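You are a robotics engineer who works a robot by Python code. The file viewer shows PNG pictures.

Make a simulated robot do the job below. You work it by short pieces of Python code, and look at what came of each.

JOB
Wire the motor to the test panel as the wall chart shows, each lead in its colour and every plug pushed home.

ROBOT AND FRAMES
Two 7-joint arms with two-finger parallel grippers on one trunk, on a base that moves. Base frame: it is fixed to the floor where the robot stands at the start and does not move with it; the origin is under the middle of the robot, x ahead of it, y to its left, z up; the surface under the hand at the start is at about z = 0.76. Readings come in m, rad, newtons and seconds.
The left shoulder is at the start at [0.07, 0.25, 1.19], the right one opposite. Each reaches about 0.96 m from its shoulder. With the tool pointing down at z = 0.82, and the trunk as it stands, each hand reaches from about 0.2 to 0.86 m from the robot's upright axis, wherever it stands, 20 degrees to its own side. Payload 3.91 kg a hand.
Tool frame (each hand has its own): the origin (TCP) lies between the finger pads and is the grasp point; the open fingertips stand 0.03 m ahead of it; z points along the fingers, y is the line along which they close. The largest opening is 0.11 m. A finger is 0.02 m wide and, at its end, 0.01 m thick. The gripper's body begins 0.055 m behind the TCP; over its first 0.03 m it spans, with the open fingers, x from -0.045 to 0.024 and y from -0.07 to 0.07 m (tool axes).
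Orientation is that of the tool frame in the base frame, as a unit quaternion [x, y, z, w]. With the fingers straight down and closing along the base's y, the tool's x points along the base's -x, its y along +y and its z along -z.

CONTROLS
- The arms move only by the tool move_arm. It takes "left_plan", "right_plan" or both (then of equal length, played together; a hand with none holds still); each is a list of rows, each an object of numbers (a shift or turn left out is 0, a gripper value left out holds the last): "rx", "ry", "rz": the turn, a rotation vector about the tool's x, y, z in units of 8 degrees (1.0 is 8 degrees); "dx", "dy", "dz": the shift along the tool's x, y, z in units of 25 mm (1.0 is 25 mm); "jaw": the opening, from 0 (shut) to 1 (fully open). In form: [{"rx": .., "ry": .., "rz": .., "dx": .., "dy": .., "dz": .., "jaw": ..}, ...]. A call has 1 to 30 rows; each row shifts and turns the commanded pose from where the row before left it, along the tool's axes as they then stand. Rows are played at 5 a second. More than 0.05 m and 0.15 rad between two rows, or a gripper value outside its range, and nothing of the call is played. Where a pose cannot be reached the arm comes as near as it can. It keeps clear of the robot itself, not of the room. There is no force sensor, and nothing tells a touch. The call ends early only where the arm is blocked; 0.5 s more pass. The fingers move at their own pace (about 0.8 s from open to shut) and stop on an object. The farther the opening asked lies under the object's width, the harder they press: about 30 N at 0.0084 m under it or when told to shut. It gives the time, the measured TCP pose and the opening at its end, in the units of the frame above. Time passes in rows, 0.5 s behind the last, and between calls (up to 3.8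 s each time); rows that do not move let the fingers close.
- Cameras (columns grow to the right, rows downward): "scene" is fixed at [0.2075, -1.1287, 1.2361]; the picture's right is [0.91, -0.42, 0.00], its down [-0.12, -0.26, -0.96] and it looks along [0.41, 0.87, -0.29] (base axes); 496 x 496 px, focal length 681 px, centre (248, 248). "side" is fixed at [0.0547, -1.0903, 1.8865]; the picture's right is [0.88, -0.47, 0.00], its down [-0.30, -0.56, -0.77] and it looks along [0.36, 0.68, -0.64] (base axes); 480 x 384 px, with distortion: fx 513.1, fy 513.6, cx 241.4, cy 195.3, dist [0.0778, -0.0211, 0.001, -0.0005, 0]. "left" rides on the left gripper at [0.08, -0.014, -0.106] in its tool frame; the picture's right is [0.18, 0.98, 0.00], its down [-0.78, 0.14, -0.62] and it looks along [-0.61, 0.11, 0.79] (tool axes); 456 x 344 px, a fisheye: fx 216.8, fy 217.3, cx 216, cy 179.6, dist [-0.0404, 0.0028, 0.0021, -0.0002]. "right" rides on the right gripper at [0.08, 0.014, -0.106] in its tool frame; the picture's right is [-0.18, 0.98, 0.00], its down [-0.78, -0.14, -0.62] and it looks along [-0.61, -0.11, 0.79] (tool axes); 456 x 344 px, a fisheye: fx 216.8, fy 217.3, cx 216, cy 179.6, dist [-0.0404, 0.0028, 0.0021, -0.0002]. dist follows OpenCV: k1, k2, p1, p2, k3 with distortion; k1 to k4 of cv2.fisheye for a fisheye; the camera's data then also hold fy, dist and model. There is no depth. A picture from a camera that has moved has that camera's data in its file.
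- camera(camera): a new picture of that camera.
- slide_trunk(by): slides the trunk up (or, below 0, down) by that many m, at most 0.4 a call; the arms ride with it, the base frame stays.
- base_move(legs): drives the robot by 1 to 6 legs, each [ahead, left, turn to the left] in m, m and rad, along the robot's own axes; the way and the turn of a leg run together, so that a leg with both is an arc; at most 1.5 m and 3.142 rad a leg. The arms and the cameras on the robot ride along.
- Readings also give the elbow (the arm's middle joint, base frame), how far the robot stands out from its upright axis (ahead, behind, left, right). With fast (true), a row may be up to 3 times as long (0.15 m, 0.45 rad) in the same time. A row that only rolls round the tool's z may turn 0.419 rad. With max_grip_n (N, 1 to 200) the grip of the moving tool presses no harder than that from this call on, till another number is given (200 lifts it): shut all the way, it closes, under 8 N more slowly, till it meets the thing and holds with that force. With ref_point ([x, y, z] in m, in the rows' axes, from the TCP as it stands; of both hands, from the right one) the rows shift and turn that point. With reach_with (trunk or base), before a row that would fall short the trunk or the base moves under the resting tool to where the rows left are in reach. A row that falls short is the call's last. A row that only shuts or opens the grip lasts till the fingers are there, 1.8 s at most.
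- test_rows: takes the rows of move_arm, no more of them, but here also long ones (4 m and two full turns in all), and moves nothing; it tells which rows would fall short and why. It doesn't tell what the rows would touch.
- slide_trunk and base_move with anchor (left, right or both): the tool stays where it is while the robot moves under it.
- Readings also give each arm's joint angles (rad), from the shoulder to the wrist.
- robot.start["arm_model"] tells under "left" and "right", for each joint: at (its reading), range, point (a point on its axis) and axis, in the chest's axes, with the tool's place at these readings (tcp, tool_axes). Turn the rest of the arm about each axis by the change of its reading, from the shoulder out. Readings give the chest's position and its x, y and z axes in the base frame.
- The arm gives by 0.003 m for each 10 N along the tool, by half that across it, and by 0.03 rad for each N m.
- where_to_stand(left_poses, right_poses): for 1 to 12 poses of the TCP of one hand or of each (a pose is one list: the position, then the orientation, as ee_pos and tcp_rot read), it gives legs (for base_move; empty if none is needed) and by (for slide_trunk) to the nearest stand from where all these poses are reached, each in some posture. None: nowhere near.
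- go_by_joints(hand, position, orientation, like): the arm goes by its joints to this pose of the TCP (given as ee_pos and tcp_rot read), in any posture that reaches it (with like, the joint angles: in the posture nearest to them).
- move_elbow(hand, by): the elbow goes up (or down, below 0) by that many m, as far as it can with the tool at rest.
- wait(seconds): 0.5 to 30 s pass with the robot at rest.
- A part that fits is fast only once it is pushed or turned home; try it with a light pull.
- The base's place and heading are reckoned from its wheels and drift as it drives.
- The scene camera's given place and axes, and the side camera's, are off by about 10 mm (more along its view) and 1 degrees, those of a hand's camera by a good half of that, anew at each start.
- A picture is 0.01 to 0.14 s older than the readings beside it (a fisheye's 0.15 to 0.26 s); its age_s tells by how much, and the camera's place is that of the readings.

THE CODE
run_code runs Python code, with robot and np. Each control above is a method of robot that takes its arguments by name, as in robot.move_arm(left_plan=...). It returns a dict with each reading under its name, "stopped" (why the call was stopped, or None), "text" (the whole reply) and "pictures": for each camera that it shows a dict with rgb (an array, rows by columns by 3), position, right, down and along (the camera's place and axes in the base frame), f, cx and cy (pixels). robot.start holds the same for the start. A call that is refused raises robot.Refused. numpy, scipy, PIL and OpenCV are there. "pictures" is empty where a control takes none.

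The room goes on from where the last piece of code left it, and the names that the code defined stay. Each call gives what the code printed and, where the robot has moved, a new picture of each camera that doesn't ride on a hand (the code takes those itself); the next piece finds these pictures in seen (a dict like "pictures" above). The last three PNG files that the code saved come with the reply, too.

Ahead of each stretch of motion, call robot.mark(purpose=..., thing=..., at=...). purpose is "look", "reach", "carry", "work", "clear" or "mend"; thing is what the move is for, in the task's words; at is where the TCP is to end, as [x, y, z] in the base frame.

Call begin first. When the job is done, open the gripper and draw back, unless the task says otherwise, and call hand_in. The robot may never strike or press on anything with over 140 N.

Request:
begin()

```text
The code runs in /workdir/runs/start0.
time_s: 0.0
left_ee_pos: [0.6064, 0.0504, 1.1591]
left_tcp_rot: [-0.002, 1.0, 0.0, -0.001]
left_grip_width: 0.11
left_joint angles: [1.559, 0.307, -1.122, 1.506, 1.524, -2.012, 1.185]
left_elbow: [0.4571, 0.3553, 1.1961]
right_ee_pos: [0.4625, -0.3474, 1.0835]
right_tcp_rot: [0.0, 1.0, 0.0, -0.001]
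right_grip_width: 0.1101
right_joint angles: [1.098, 1.119, -0.744, 2.133, -1.538, 2.009, -2.206]
right_elbow: [0.2415, -0.6047, 1.1177]
trunk travel left (down, up): [-0.625, 0.315]
robot x, y, heading: [0.0016, 0.0001, 0.002]
stands out: [0.658, 0.29, 0.435, 0.69]
chest position: [0.004, -0.0024, 1.1887]
chest axes: [[1.0, 0.0, -0.0039], [0.0, 1.0, 0.0012], [0.0039, -0.0012, 1.0]]
at 0 s; pictures: scene, side
```

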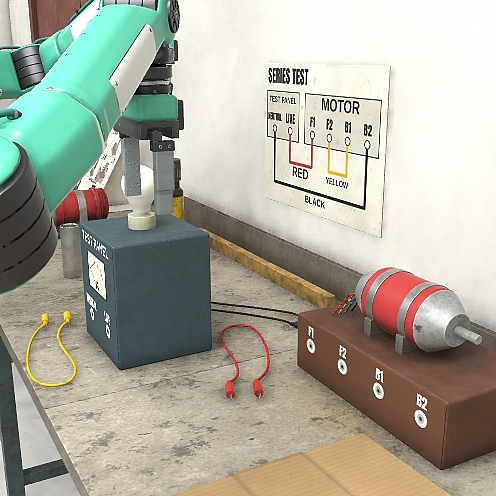

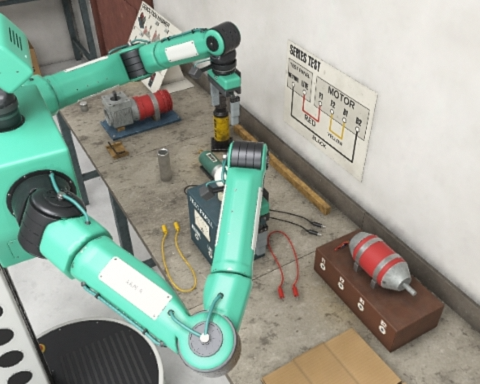

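```python
from PIL import Image
import cv2, json
print(robot.start.keys())
for k,v in robot.start.items():
    if k not in('pictures','text'): print(k,v)
P=dict(robot.start['pictures'])
for c in ['left','right']:
    r=robot.camera(camera=c); P[c]=r['pictures'][c]
for k,p in P.items():
    print(k,{a:b for a,b in p.items() if a!='rgb'})
def save(p,name,s=2,box=None):
    im=Image.fromarray(p['rgb'] if isinstance(p,dict) else p)
    if box: im=im.crop(box)
    im=im.resize((int(im.width*s),int(im.height*s)),Image.LANCZOS); im.save(name)
save(P['scene'],'scene.png',2.4);save(P['left'],'l.png',2.5);save(P['right'],'r.png',2.5)
```

```text
dict_keys(['stopped', 'text', 'time_s', 'left_ee_pos', 'left_tcp_rot', 'left_grip_width', 'left_joint angles', 'left_elbow', 'right_ee_pos', 'right_tcp_rot', 'right_grip_width', 'right_joint angles', 'right_elbow', 'trunk travel left (down, up)', 'robot x, y, heading', 'stands out', 'chest position', 'chest axes', 'pictures', 'arm_model'])
stopped None
time_s 0.0
left_ee_pos [0.6064, 0.0504, 1.1591]
left_tcp_rot [-0.002, 1.0, 0.0, -0.001]
left_grip_width 0.11
left_joint angles [1.559, 0.307, -1.122, 1.506, 1.524, -2.012, 1.185]
left_elbow [0.4571, 0.3553, 1.1961]
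right_ee_pos [0.4625, -0.3474, 1.0835]
right_tcp_rot [0.0, 1.0, 0.0, -0.001]
right_grip_width 0.1101
right_joint angles [1.098, 1.119, -0.744, 2.133, -1.538, 2.009, -2.206]
right_elbow [0.2415, -0.6047, 1.1177]
trunk travel left (down, up) [-0.625, 0.315]
robot x, y, heading [0.0016, 0.0001, 0.002]
stands out [0.658, 0.29, 0.435, 0.69]
chest position [0.004, -0.0024, 1.1887]
chest axes [[1.0, 0.0, -0.0039], [0.0, 1.0, 0.0012], [0.0039, -0.0012, 1.0]]
arm_model {'left': {'at': [1.55858, 0.30788, -1.1226, 1.50587, 1.52455, -2.01236, 1.1856], 'range': [[-1.15192, 2.96706], [-0.40143, 2.56563], [-2.56563, 2.56563], [0.03491, 2.51327], [-2.86234, 2.86234], [-2.00713, 2.00713], [-3.00197, 3.00197]], 'point': [[0.0654, 0.1758, 0.0004], [0.0654, 0.2514, 0.0003], [0.1797, 0.2878, -0.0007], [0.4521, 0.3554, 0.0056], [0.5108, 0.2635, 0.0559], [0.5958, 0.0529, 0.1642], [0.5961, 0.0529, 0.1092]], 'axis': [[0.0, -1.0, 0.0012], [0.0083, 0.0012, 1.0], [-0.953, -0.303, 0.0083], [0.1238, -0.414, -0.9018], [-0.3379, 0.8369, -0.4306], [-0.9263, -0.3768, -0.0055], [-0.0064, 0.0012, 1.0]], 'slides': [False, False, False, False, False, False, False], 'tcp': [0.597, 0.0527, -0.0258], 'tool_axes': [[-1.0, -0.0012, -0.0064], [-0.0012, 1.0, -0.0012], [0.0064, -0.0012, -1.0]]}, 'right': {'at': [1.09816, 1.11928, -0.74334, 2.13227, -1.53694, 2.00922, -2.2061], 'range': [[-1.15192, 2.96706], [-0.40143, 2.56563], [-2.56563, 2.56563], [0.03491, 2.51327], [-2.86234, 2.86234], [-2.00713, 2.00713], [-3.00197, 3.00197]], 'point': [[0.0654, -0.173, 0.0008], [0.0654, -0.2486, 0.0009], [0.1121, -0.3566, -0.0226], [0.2386, -0.6027, -0.0699], [0.3177, -0.5284, -0.0186], [0.4521, -0.3448, 0.0889], [0.4525, -0.3449, 0.0339]], 'axis': [[0.0, -1.0, 0.0012], [-0.4518, -0.0011, -0.8921], [0.3892, -0.9, -0.196], [-0.2852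, -0.3201, 0.9034], [0.5342, 0.7296, 0.4271], [-0.805, 0.5932, -0.0065], [0.0069, -0.0016, -1.0]], 'slides': [False, False, False, False, False, False, False], 'tcp': [0.4534, -0.3451, -0.1011], 'tool_axes': [[-1.0, -0.0002, -0.0069], [-0.0002, 1.0, -0.0016], [0.0069, -0.0016, -1.0]]}}
scene {'position': array([ 0.2075, -1.1287,  1.2361]), 'right': array([ 0.9052, -0.4249,  0.    ]), 'down': array([-0.1219, -0.2598, -0.9579]), 'along': array([ 0.407 ,  0.8672, -0.287 ]), 'f': 681.4, 'cx': 248.0, 'cy': 248.0, 'age_s': 0.038}
right {'position': array([ 0.3823, -0.3347,  1.191 ]), 'right': array([1.764e-01, 9.843e-01, 4.000e-04]), 'down': array([ 0.7769, -0.1395,  0.6139]), 'along': array([ 0.6043, -0.108 , -0.7894]), 'f': 216.8, 'cx': 216.0, 'cy': 179.6, 'fy': 217.3, 'dist': array([-0.0404,  0.0028,  0.0021, -0.0002]), 'model': 'fisheye', 'age_s': 0.218}
left {'position': array([0.5263, 0.0345, 1.2646]), 'right': array([-0.1802,  0.9836,  0.002 ]), 'down': array([0.7762, 0.1409, 0.6145]), 'along': array([ 0.6041,  0.1123, -0.7889]), 'f': 216.8, 'cx': 216.0, 'cy': 179.6, 'fy': 217.3, 'dist': array([-0.0404,  0.0028,  0.0021, -0.0002]), 'model': 'fisheye', 'age_s': 0.238}
side {'position': array([ 0.0547, -1.0903,  1.8865]), 'right': array([ 0.8809, -0.4734,  0.    ]), 'down': array([-0.3034, -0.5645, -0.7677]), 'along': array([ 0.3634,  0.6762, -0.6409]), 'f': 513.1, 'cx': 241.4, 'cy': 195.3, 'fy': 513.6, 'dist': array([ 0.0778, -0.0211,  0.001 , -0.0005,  0.    ]), 'model': 'radial', 'age_s': 0.045}
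at 0 s; pictures: scene.png, l.png, r.png
```

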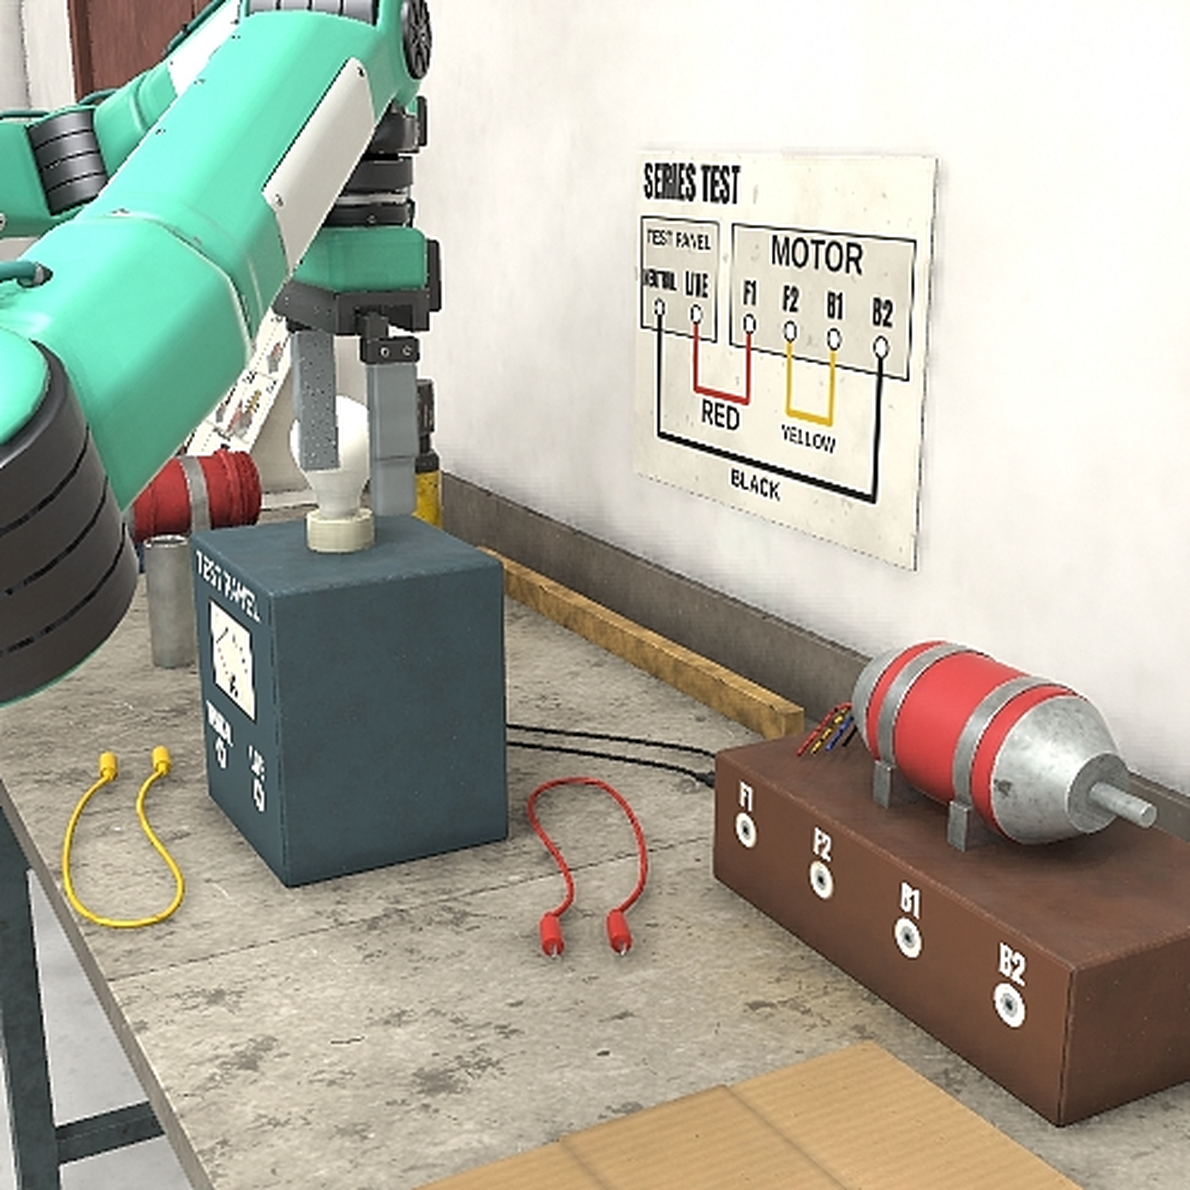

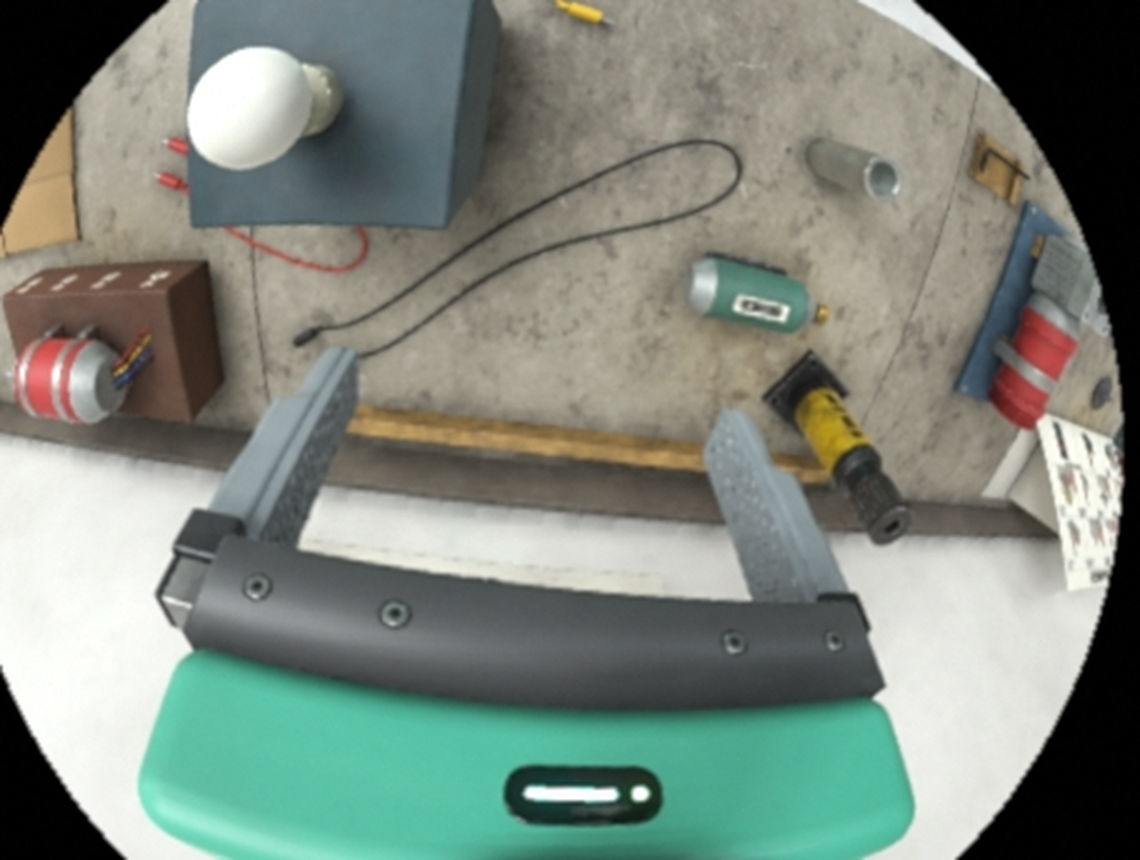

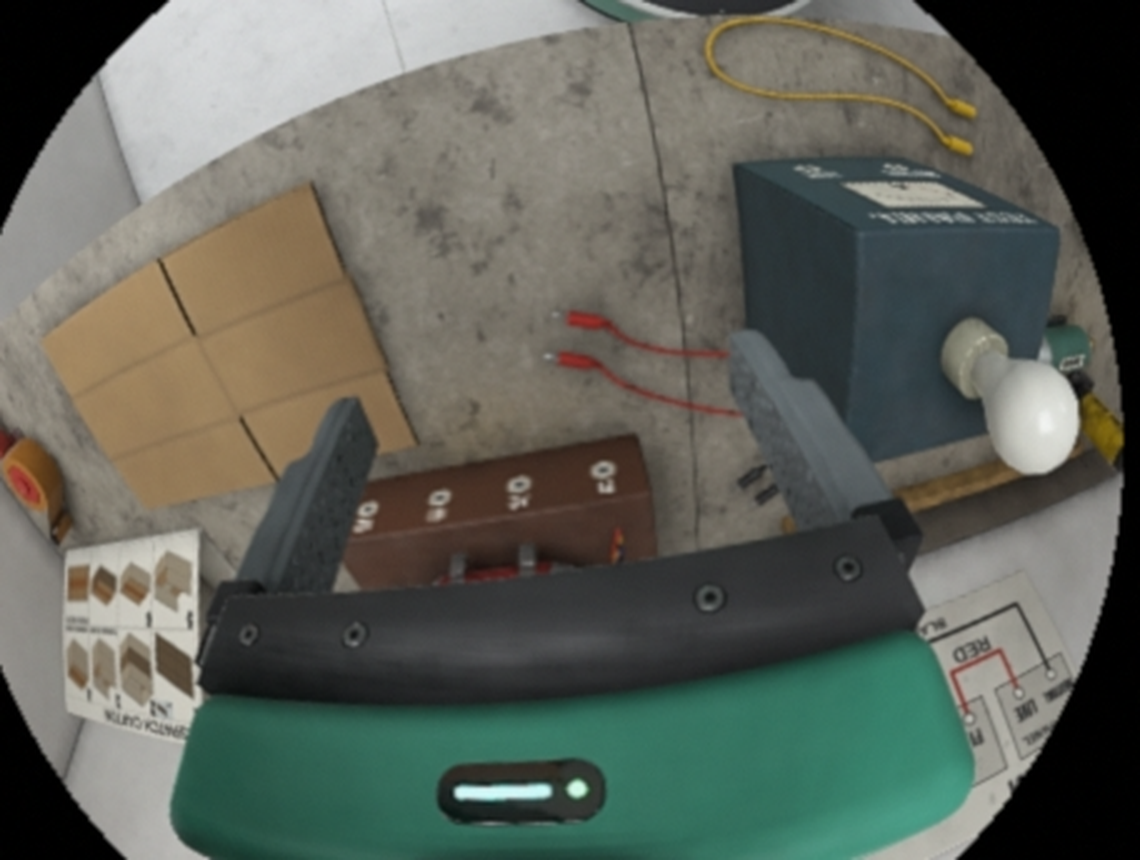

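```python
save(P['scene'],'a.png',6,(60,210,240,390));save(P['scene'],'b.png',5,(200,290,450,470));save(P['side'],'c.png',4,(140,150,450,384))
```

```text
at 0 s; pictures: a.png, b.png, c.png
```

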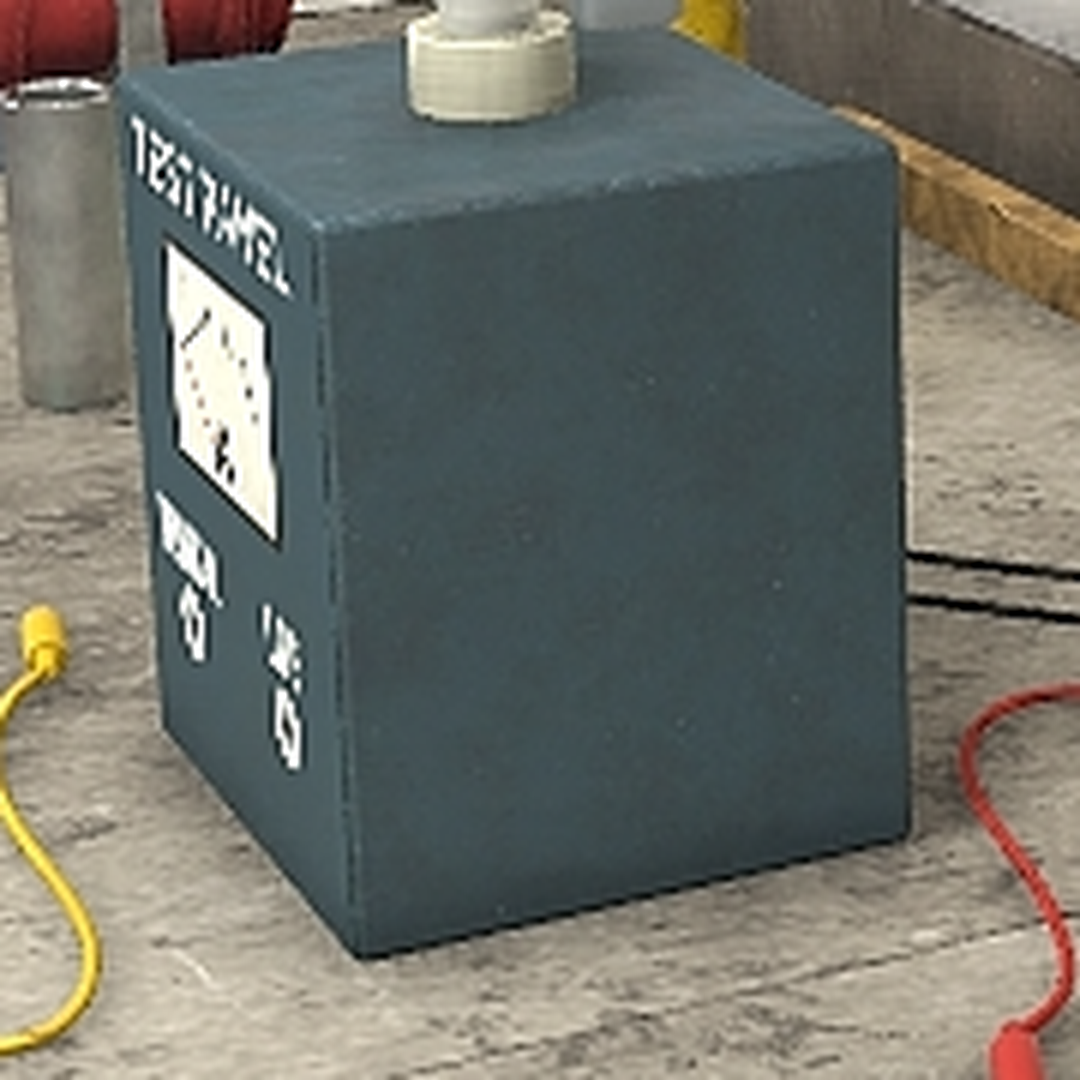

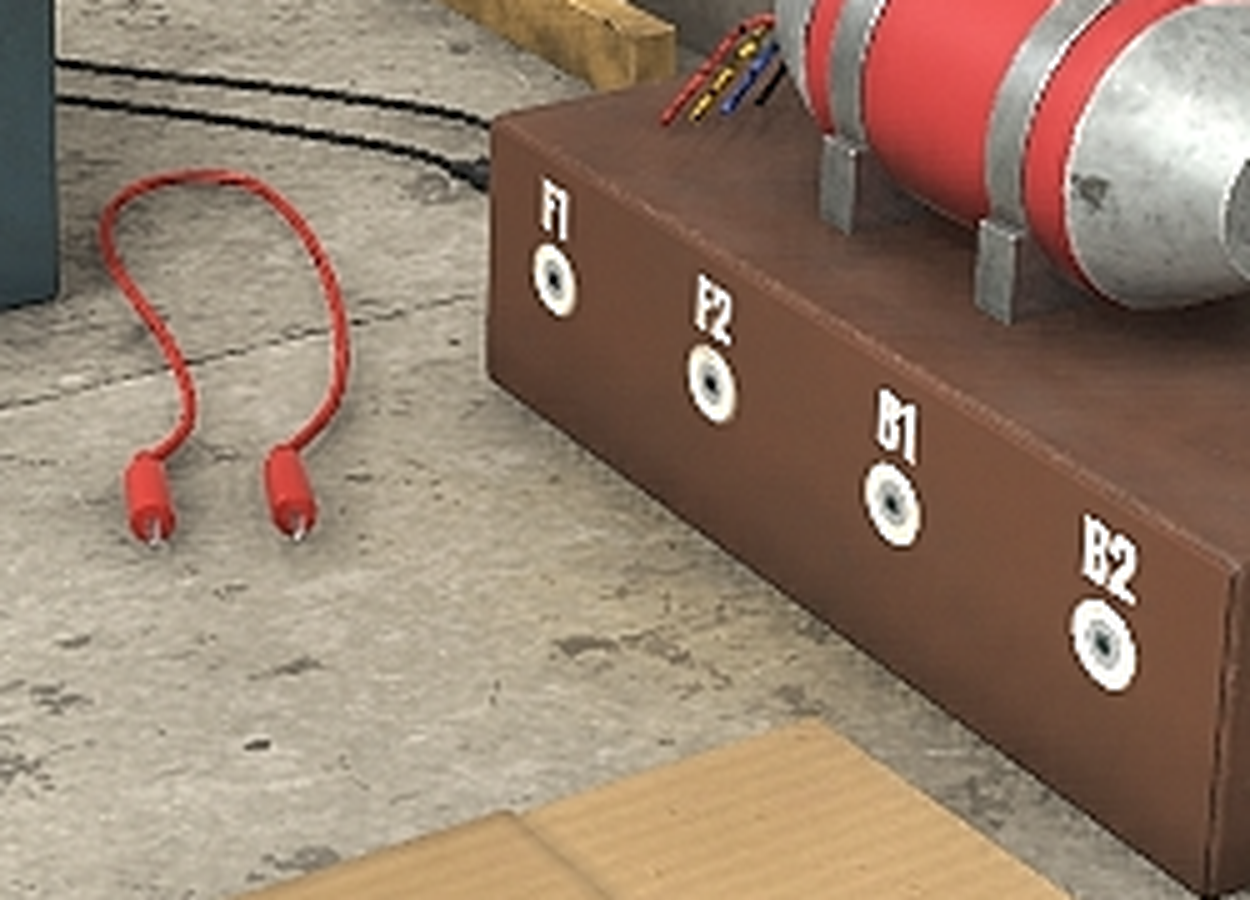

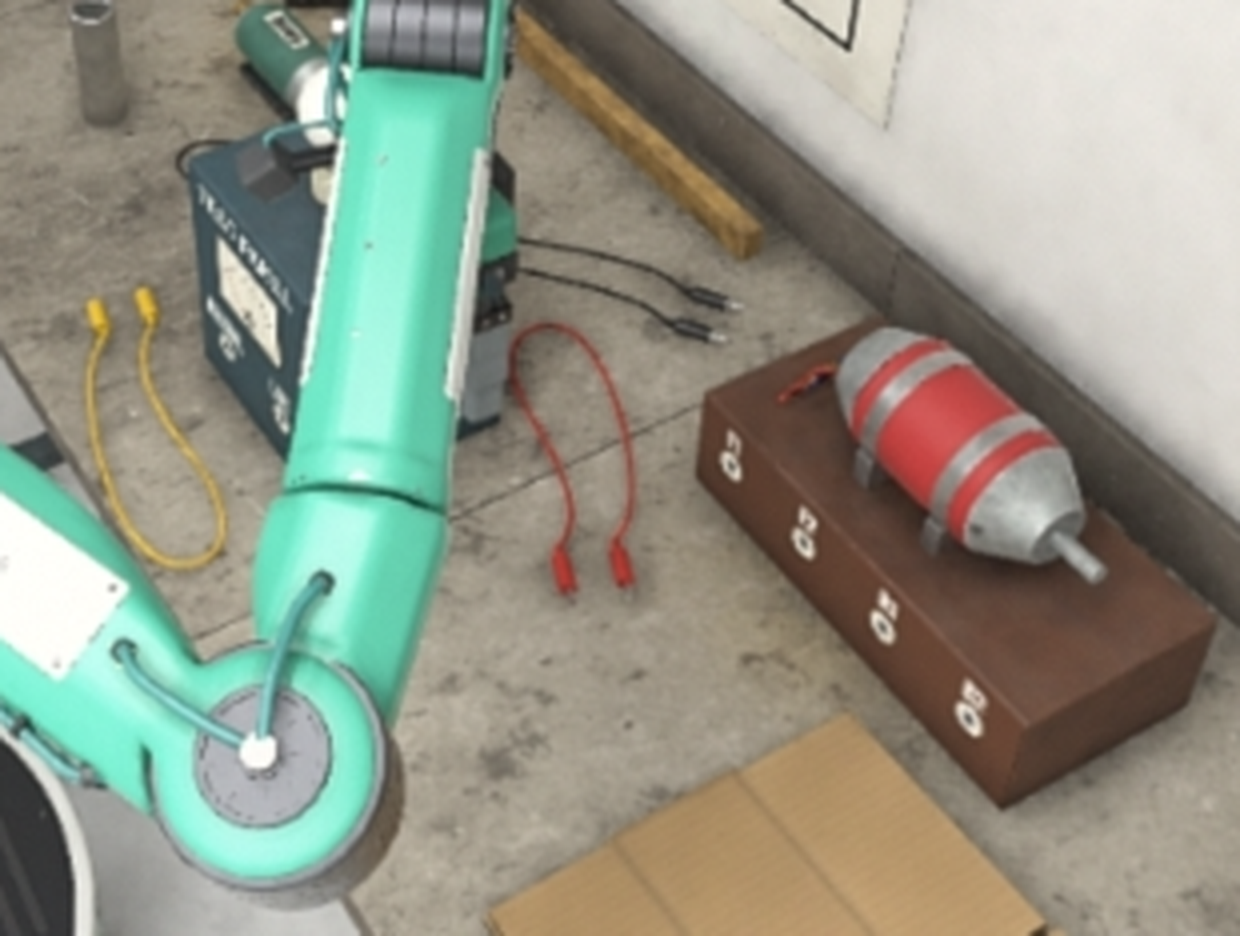

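```python
from scipy.spatial.transform import Rotation as Rot
from scipy.optimize import least_squares
np.set_printoptions(precision=4,suppress=True,linewidth=150)
def camR(p): 
    R=np.array([p['right'],p['down'],p['along']]).T
    u,s,vt=np.linalg.svd(R); return u@vt
def projc(p,Xc):
    Xc=np.atleast_2d(Xc); f=p['f']; fy=p.get('fy',f); m=p.get('model')
    if m=='fisheye':
        r=np.hypot(Xc[:,0],Xc[:,1]); th=np.arctan2(r,Xc[:,2]); k=p['dist']
        td=th*(1+k[0]*th**2+k[1]*th**4+k[2]*th**6+k[3]*th**8)
        s=td/np.maximum(r,1e-12); x=Xc[:,0]*s; y=Xc[:,1]*s
    else:
        x=Xc[:,0]/Xc[:,2]; y=Xc[:,1]/Xc[:,2]
        if m=='radial':
            k1,k2,p1,p2,k3=p['dist']; r2=x*x+y*y; c=1+k1*r2+k2*r2**2+k3*r2**3
            x,y=x*c+2*p1*x*y+p2*(r2+2*x*x), y*c+p1*(r2+2*y*y)+2*p2*x*y
    return np.stack([f*x+p['cx'],fy*y+p['cy']],1)
def proj(p,X):
    return projc(p,(np.atleast_2d(X)-p['position'])@camR(p))
def rayc(p,uv):
    f=p['f']; fy=p.get('fy',f); m=p.get('model')
    x=(uv[0]-p['cx'])/f; y=(uv[1]-p['cy'])/fy
    if m=='fisheye':
        td=np.hypot(x,y); th=td; k=p['dist']
        for i in range(30): th=td/(1+k[0]*th**2+k[1]*th**4+k[2]*th**6+k[3]*th**8)
        d=np.array([x/td*np.sin(th),y/td*np.sin(th),np.cos(th)])
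    elif m=='radial':
        q=cv2.undistortPoints(np.array([[[uv[0],uv[1]]]],float),np.array([[f,0,p['cx']],[0,fy,p['cy']],[0,0,1.]]),np.array(p['dist']))[0,0]
        d=np.array([q[0],q[1],1])
    else: d=np.array([x,y,1])
    return d/np.linalg.norm(d)
def ray(p,uv): return camR(p)@rayc(p,uv)
def onz(p,uv,z=0.76):
    d=ray(p,uv); return p['position']+d*(z-p['position'][2])/d[2]
def tri(obs):
    A=np.zeros((3,3));b=np.zeros(3)
    for p,uv in obs:
        d=ray(p,uv);M=np.eye(3)-np.outer(d,d);A+=M;b+=M@p['position']
    X=np.linalg.solve(A,b); return X,[np.round(proj(p,X)[0]-uv,1) for p,uv in obs]
sa=lambda x,y:np.array([60+x/6,210+y/6]); sb=lambda x,y:np.array([200+x/5,290+y/5]); sc=lambda x,y:np.array([140+x/4,150+y/4]); h=lambda x,y:np.array([x/2.5,y/2.5])
O={
'F1':{'scene':sb(554,280),'side':sc(731,465),'right':h(603,470)},
'F2':{'scene':sb(711,384),'side':sc(804,541),'right':h(518,486)},
'B1':{'scene':sb(892,503),'side':sc(883,626),'right':h(439,497)},
'B2':{'scene':sb(1103,644),'side':sc(968,718),'right':h(368,508)},
'N':{'scene':sa(193,624),'side':sc(228,347),'right':h(897,167)},
'L':{'scene':sa(288,729),'side':sc(281,416),'right':h(807,169)},
'r1':{'scene':sb(149,495),'side':sc(564,572),'right':h(586,320),'left':h(178,146)},
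'r2':{'scene':sb(291,490),'side':sc(622,565),'right':h(577,361),'left':h(170,181)},
'y1':{'scene':np.array([108,765])/2.4,'side':sc(97,315),'right':h(961,108)},
'y2':{'scene':np.array([161,758])/2.4,'side':sc(146,304),'right':h(959,146),'left':h(586,13)},
'k1':{'side':sc(692,329),'right':h(751,477),'left':h(308,336)},
'k2':{'side':sc(709,298),'right':h(766,493)},
'pFRb':{'scene':sa(362,960),'right':h(733,165)},
'pFRt':{'scene':sa(320,228),'right':h(859,229)},
'pFLt':{'scene':sa(120,78),'right':h(1059,226),'side':sc(190,157)},
'pBRt':{'scene':sa(897,150),'left':h(192,227)},
'pBLt':{'scene':sa(668,27),'left':h(445,227)},
'mFLb':{'scene':sb(488,374),'side':sc(696,474),'right':h(637,434)},
'mFLt':{'scene':sb(492,118),'side':sc(706,393),'right':h(651,480)},
'mFRb':{'scene':sb(1210,900),'side':sc(1003,807)},
'mFRt':{'scene':sb(1236,567),'side':sc(1024,727)},
'card':{'scene':sb(818,718),'side':sc(845,713),'right':h(417,444),'left':h(78,238)},
}
for k,o in O.items():
    X,res=tri([(P[c],uv) for c,uv in o.items()]); print(k,X,res)
```

```text
F1 [ 0.7023 -0.3336  0.812 ] [array([11.3, -4.2]), array([-5.2,  1.3]), array([-0.1, -1.5])]
F2 [ 0.7058 -0.4132  0.8134] [array([11.9, -4.6]), array([-5.2,  1.2]), array([ 0. , -1.6])]
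B1 [ 0.7091 -0.4919  0.8127] [array([12. , -3.7]), array([-5.5,  0.8]), array([-0., -1.])]
B2 [ 0.7128 -0.5704  0.812 ] [array([12.3, -3.2]), array([-5.4,  0.4]), array([-0.1, -1. ])]
N [ 0.4422 -0.057   0.8059] [array([11.7, -3.7]), array([-5.2,  1.7]), array([-0.7, -1.9])]
L [ 0.4465 -0.1443  0.8082] [array([11.9, -4.2]), array([-4.7,  2.4]), array([ 0.1, -2.2])]
r1 [ 0.5764 -0.329   0.7667] [array([14.1, -3.8]), array([-3.7,  0.8]), array([ 0.2, -0.3]), array([ 1. , -3.6])]
r2 [ 0.6155 -0.3417  0.7656] [array([14. , -3.9]), array([-3.8,  0.7]), array([ 0.5, -0.3]), array([ 0.8, -3.5])]
y1 [0.3811 0.0615 0.7639] [array([11.2, -3.6]), array([-4.9,  2.4]), array([-0.1, -1.5])]
y2 [0.4251 0.062  0.7586] [array([13.6, -2. ]), array([-4. ,  1.7]), array([-0.2, -0. ]), array([ 2.1, -4.1])]
k1 [ 0.8017 -0.1693  0.7598] [array([-1. ,  0.8]), array([-0.5,  2.3]), array([ 0.9, -0.7])]
k2 [ 0.8448 -0.1363  0.7437] [array([-0.4,  1.4]), array([0.9, 1.3])]
pFRb [ 0.4445 -0.1869  0.7566] [array([ 7.3, -1.5]), array([ 0.3, -5.2])]
pFRt [ 0.4448 -0.1854  0.953 ] [array([ 7.4, -1.9]), array([ 0.6, -8.4])]
pFLt [ 0.4418 -0.011   0.9539] [array([11.7, -3.9]), array([-0.4, -2. ]), array([-5.6,  2.3])]
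pBRt [ 0.6049 -0.1735  0.9555] [array([ 9.2, -4.7]), array([ 3.6, -9.3])]
pBLt [ 0.5998 -0.0023  0.9481] [array([ 7.7, -2.6]), array([ 3.8, -8.8])]
mFLb [ 0.7035 -0.2954  0.7641] [array([11.4, -4.2]), array([-5.3,  1.4]), array([-0.1, -1.4])]
mFLt [ 0.7011 -0.2939  0.8458] [array([10.1, -2. ]), array([-6.4,  1.8]), array([0.1, 1.5])]
mFRb [ 0.7207 -0.6051  0.759 ] [array([12.2, -1.8]), array([-5.9,  0.4])]
mFRt [ 0.7149 -0.6079  0.8491] [array([11.7, -1.7]), array([-5.7,  0.3])]
card [ 0.678  -0.5101  0.7671] [array([13.3, -3. ]), array([-3.6, -0.1]), array([ 1. , -0.4]), array([ 0.1, -2.5])]
at 0 s; pictures: none, as the robot has not moved
```

```python
save(P['scene'],'a.png',5,(80,0,220,240));save(P['side'],'b.png',8,(180,10,290,150));save(P['right'],'c.png',9,(190,100,330,220))
```

```text
at 0 s; pictures: a.png, b.png, c.png
```

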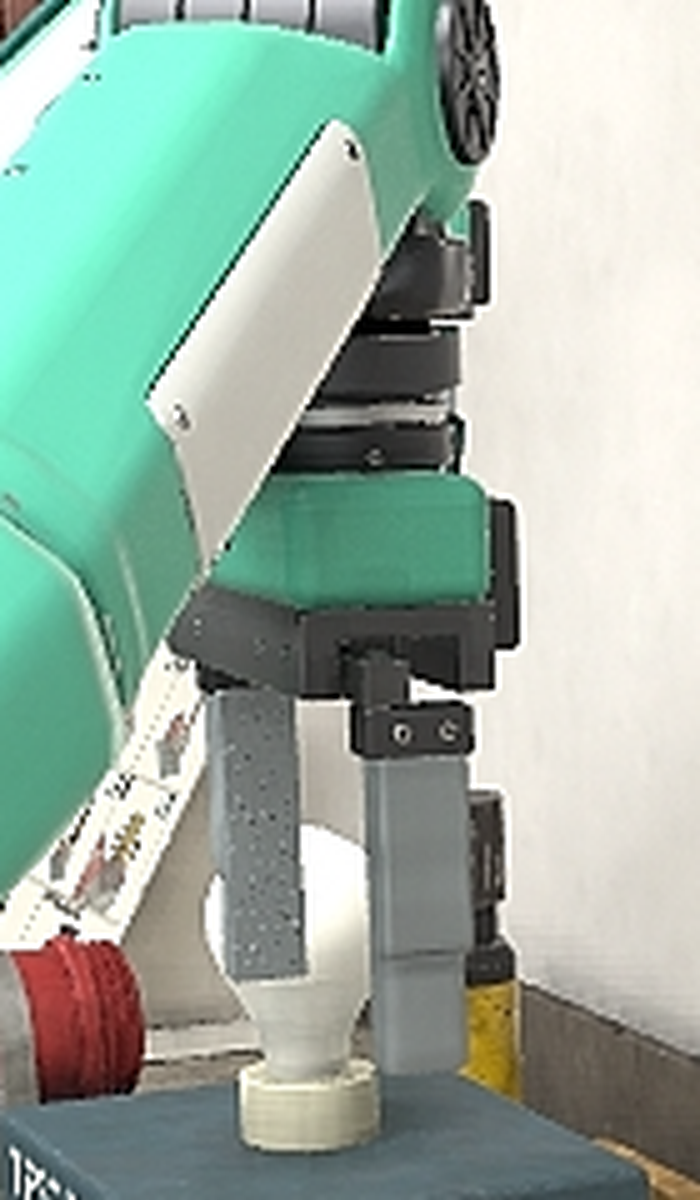

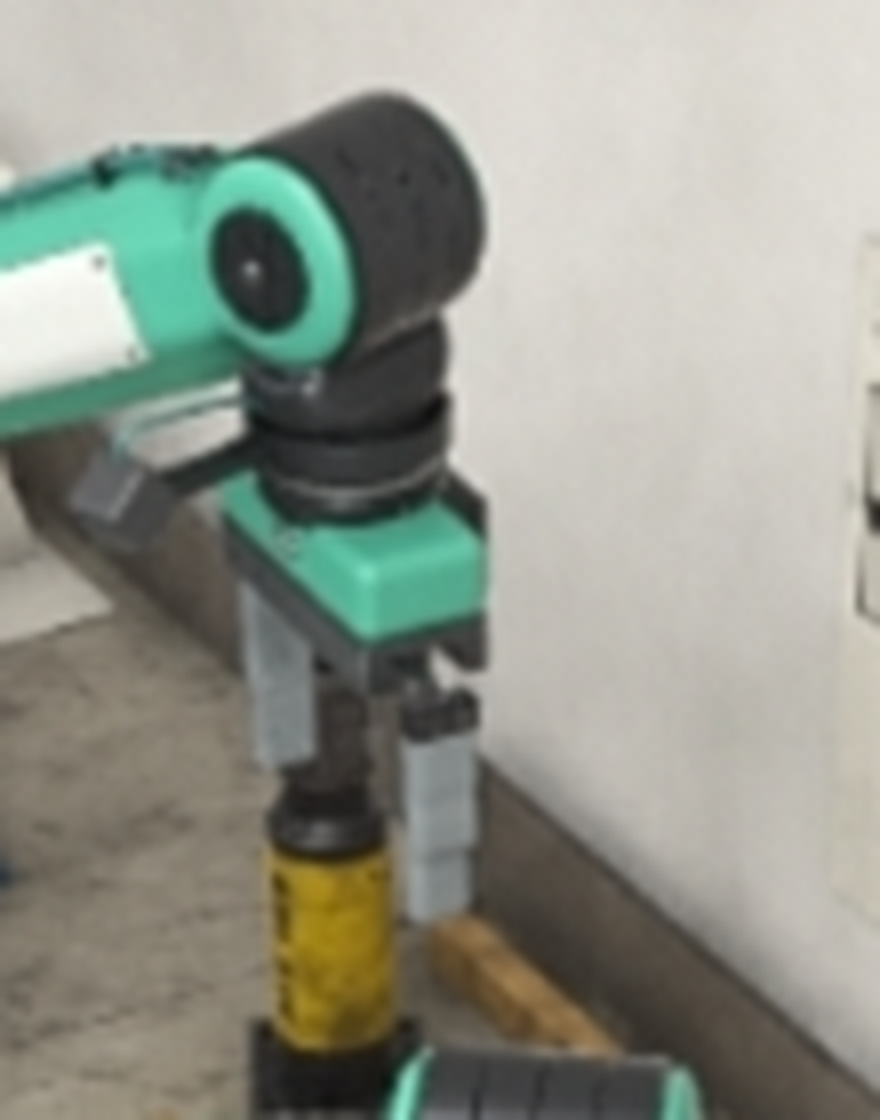

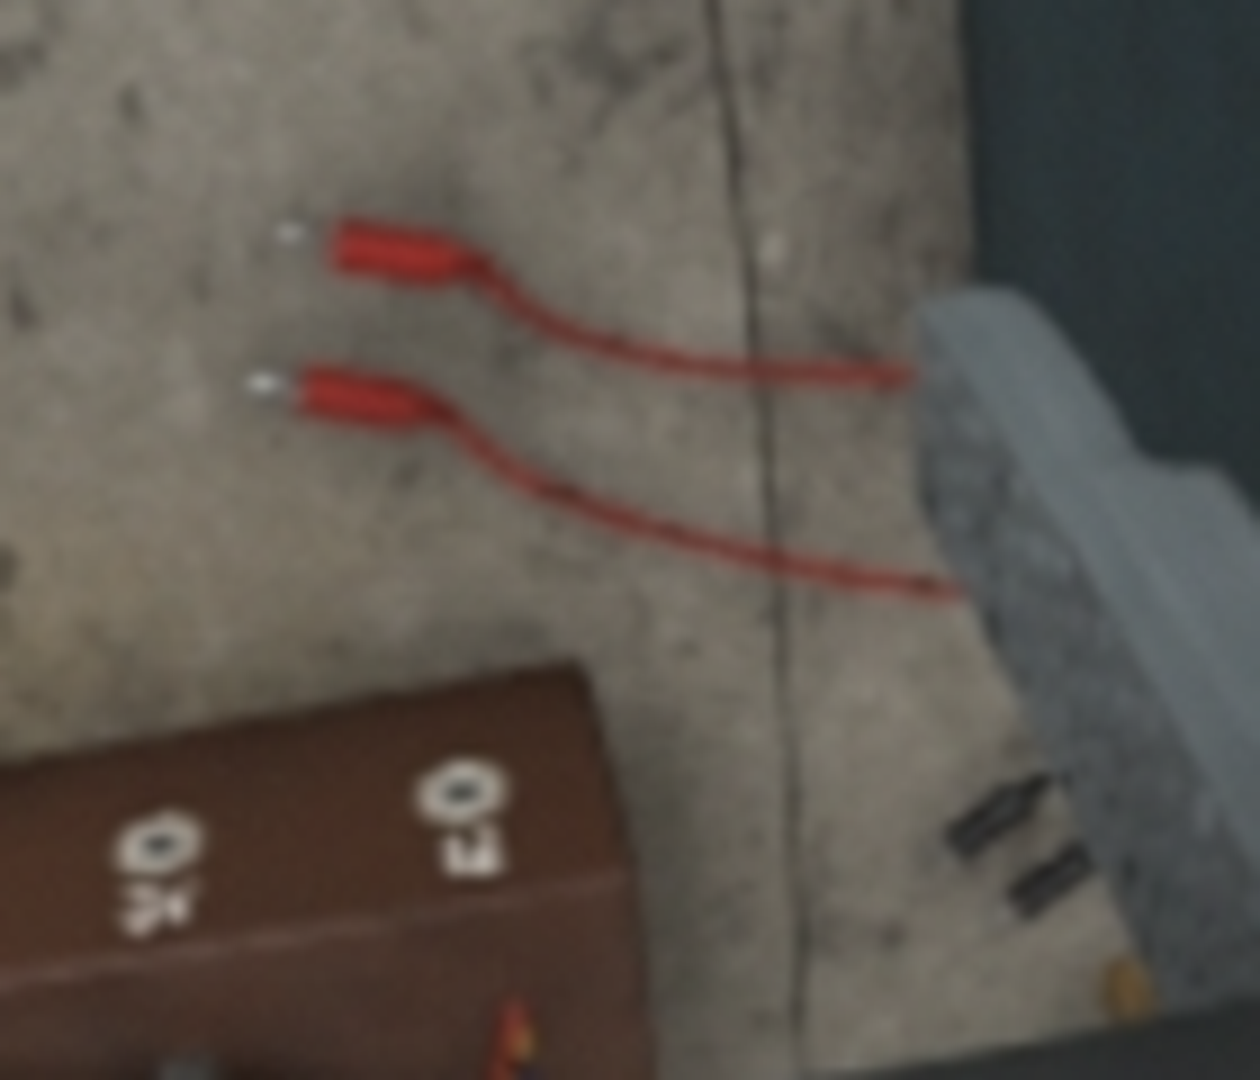

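```python
from PIL import ImageDraw
def zoom(p,box,s,marks=None,gain=1.0,step=10):
    a=np.clip((p['rgb'] if isinstance(p,dict) else p).astype(float)*gain,0,255).astype(np.uint8)
    im=Image.fromarray(a).crop(box); im=im.resize((im.width*s,im.height*s),Image.BICUBIC); d=ImageDraw.Draw(im)
    for x in range((box[0]//step+1)*step,box[2],step):
        d.line([((x-box[0])*s,0),((x-box[0])*s,8)],fill=(0,255,255)); d.text(((x-box[0])*s+2,8),str(x),fill=(0,255,255))
    for y in range((box[1]//step+1)*step,box[3],step):
        d.line([(0,(y-box[1])*s),(8,(y-box[1])*s)],fill=(0,255,255)); d.text((10,(y-box[1])*s-5),str(y),fill=(0,255,255))
    if marks is not None:
        for m in marks:
            x,y=(m[0]-box[0])*s,(m[1]-box[1])*s
            d.line([(x-5,y),(x+5,y)],fill=(0,255,0)); d.line([(x,y-5),(x,y+5)],fill=(0,255,0))
    return im
def sheet(ims,name,cols=2):
    w=max(i.width for i in ims);hh=max(i.height for i in ims);rows=(len(ims)+cols-1)//cols
    S=Image.new('RGB',(w*cols,hh*rows))
    for k,i in enumerate(ims): S.paste(i,((k%cols)*w,(k//cols)*hh))
    S.save(name)
sheet([zoom(P['right'],(355,25,415,85),10,gain=1.4),zoom(P['left'],(175,0,255,60),7),zoom(P['side'],(145,205,205,265),10),zoom(P['side'],(290,200,350,260),10)],'a.png')
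sheet([zoom(P['right'],(110,145,170,205),10,gain=1.6),zoom(P['right'],(275,120,335,180),10,gain=1.6),zoom(P['left'],(105,115,165,175),10,gain=1.2),zoom(P['left'],(265,150,325,210),10,gain=1.2)],'b.png')
```

```text
at 0 s; pictures: a.png, b.png
```

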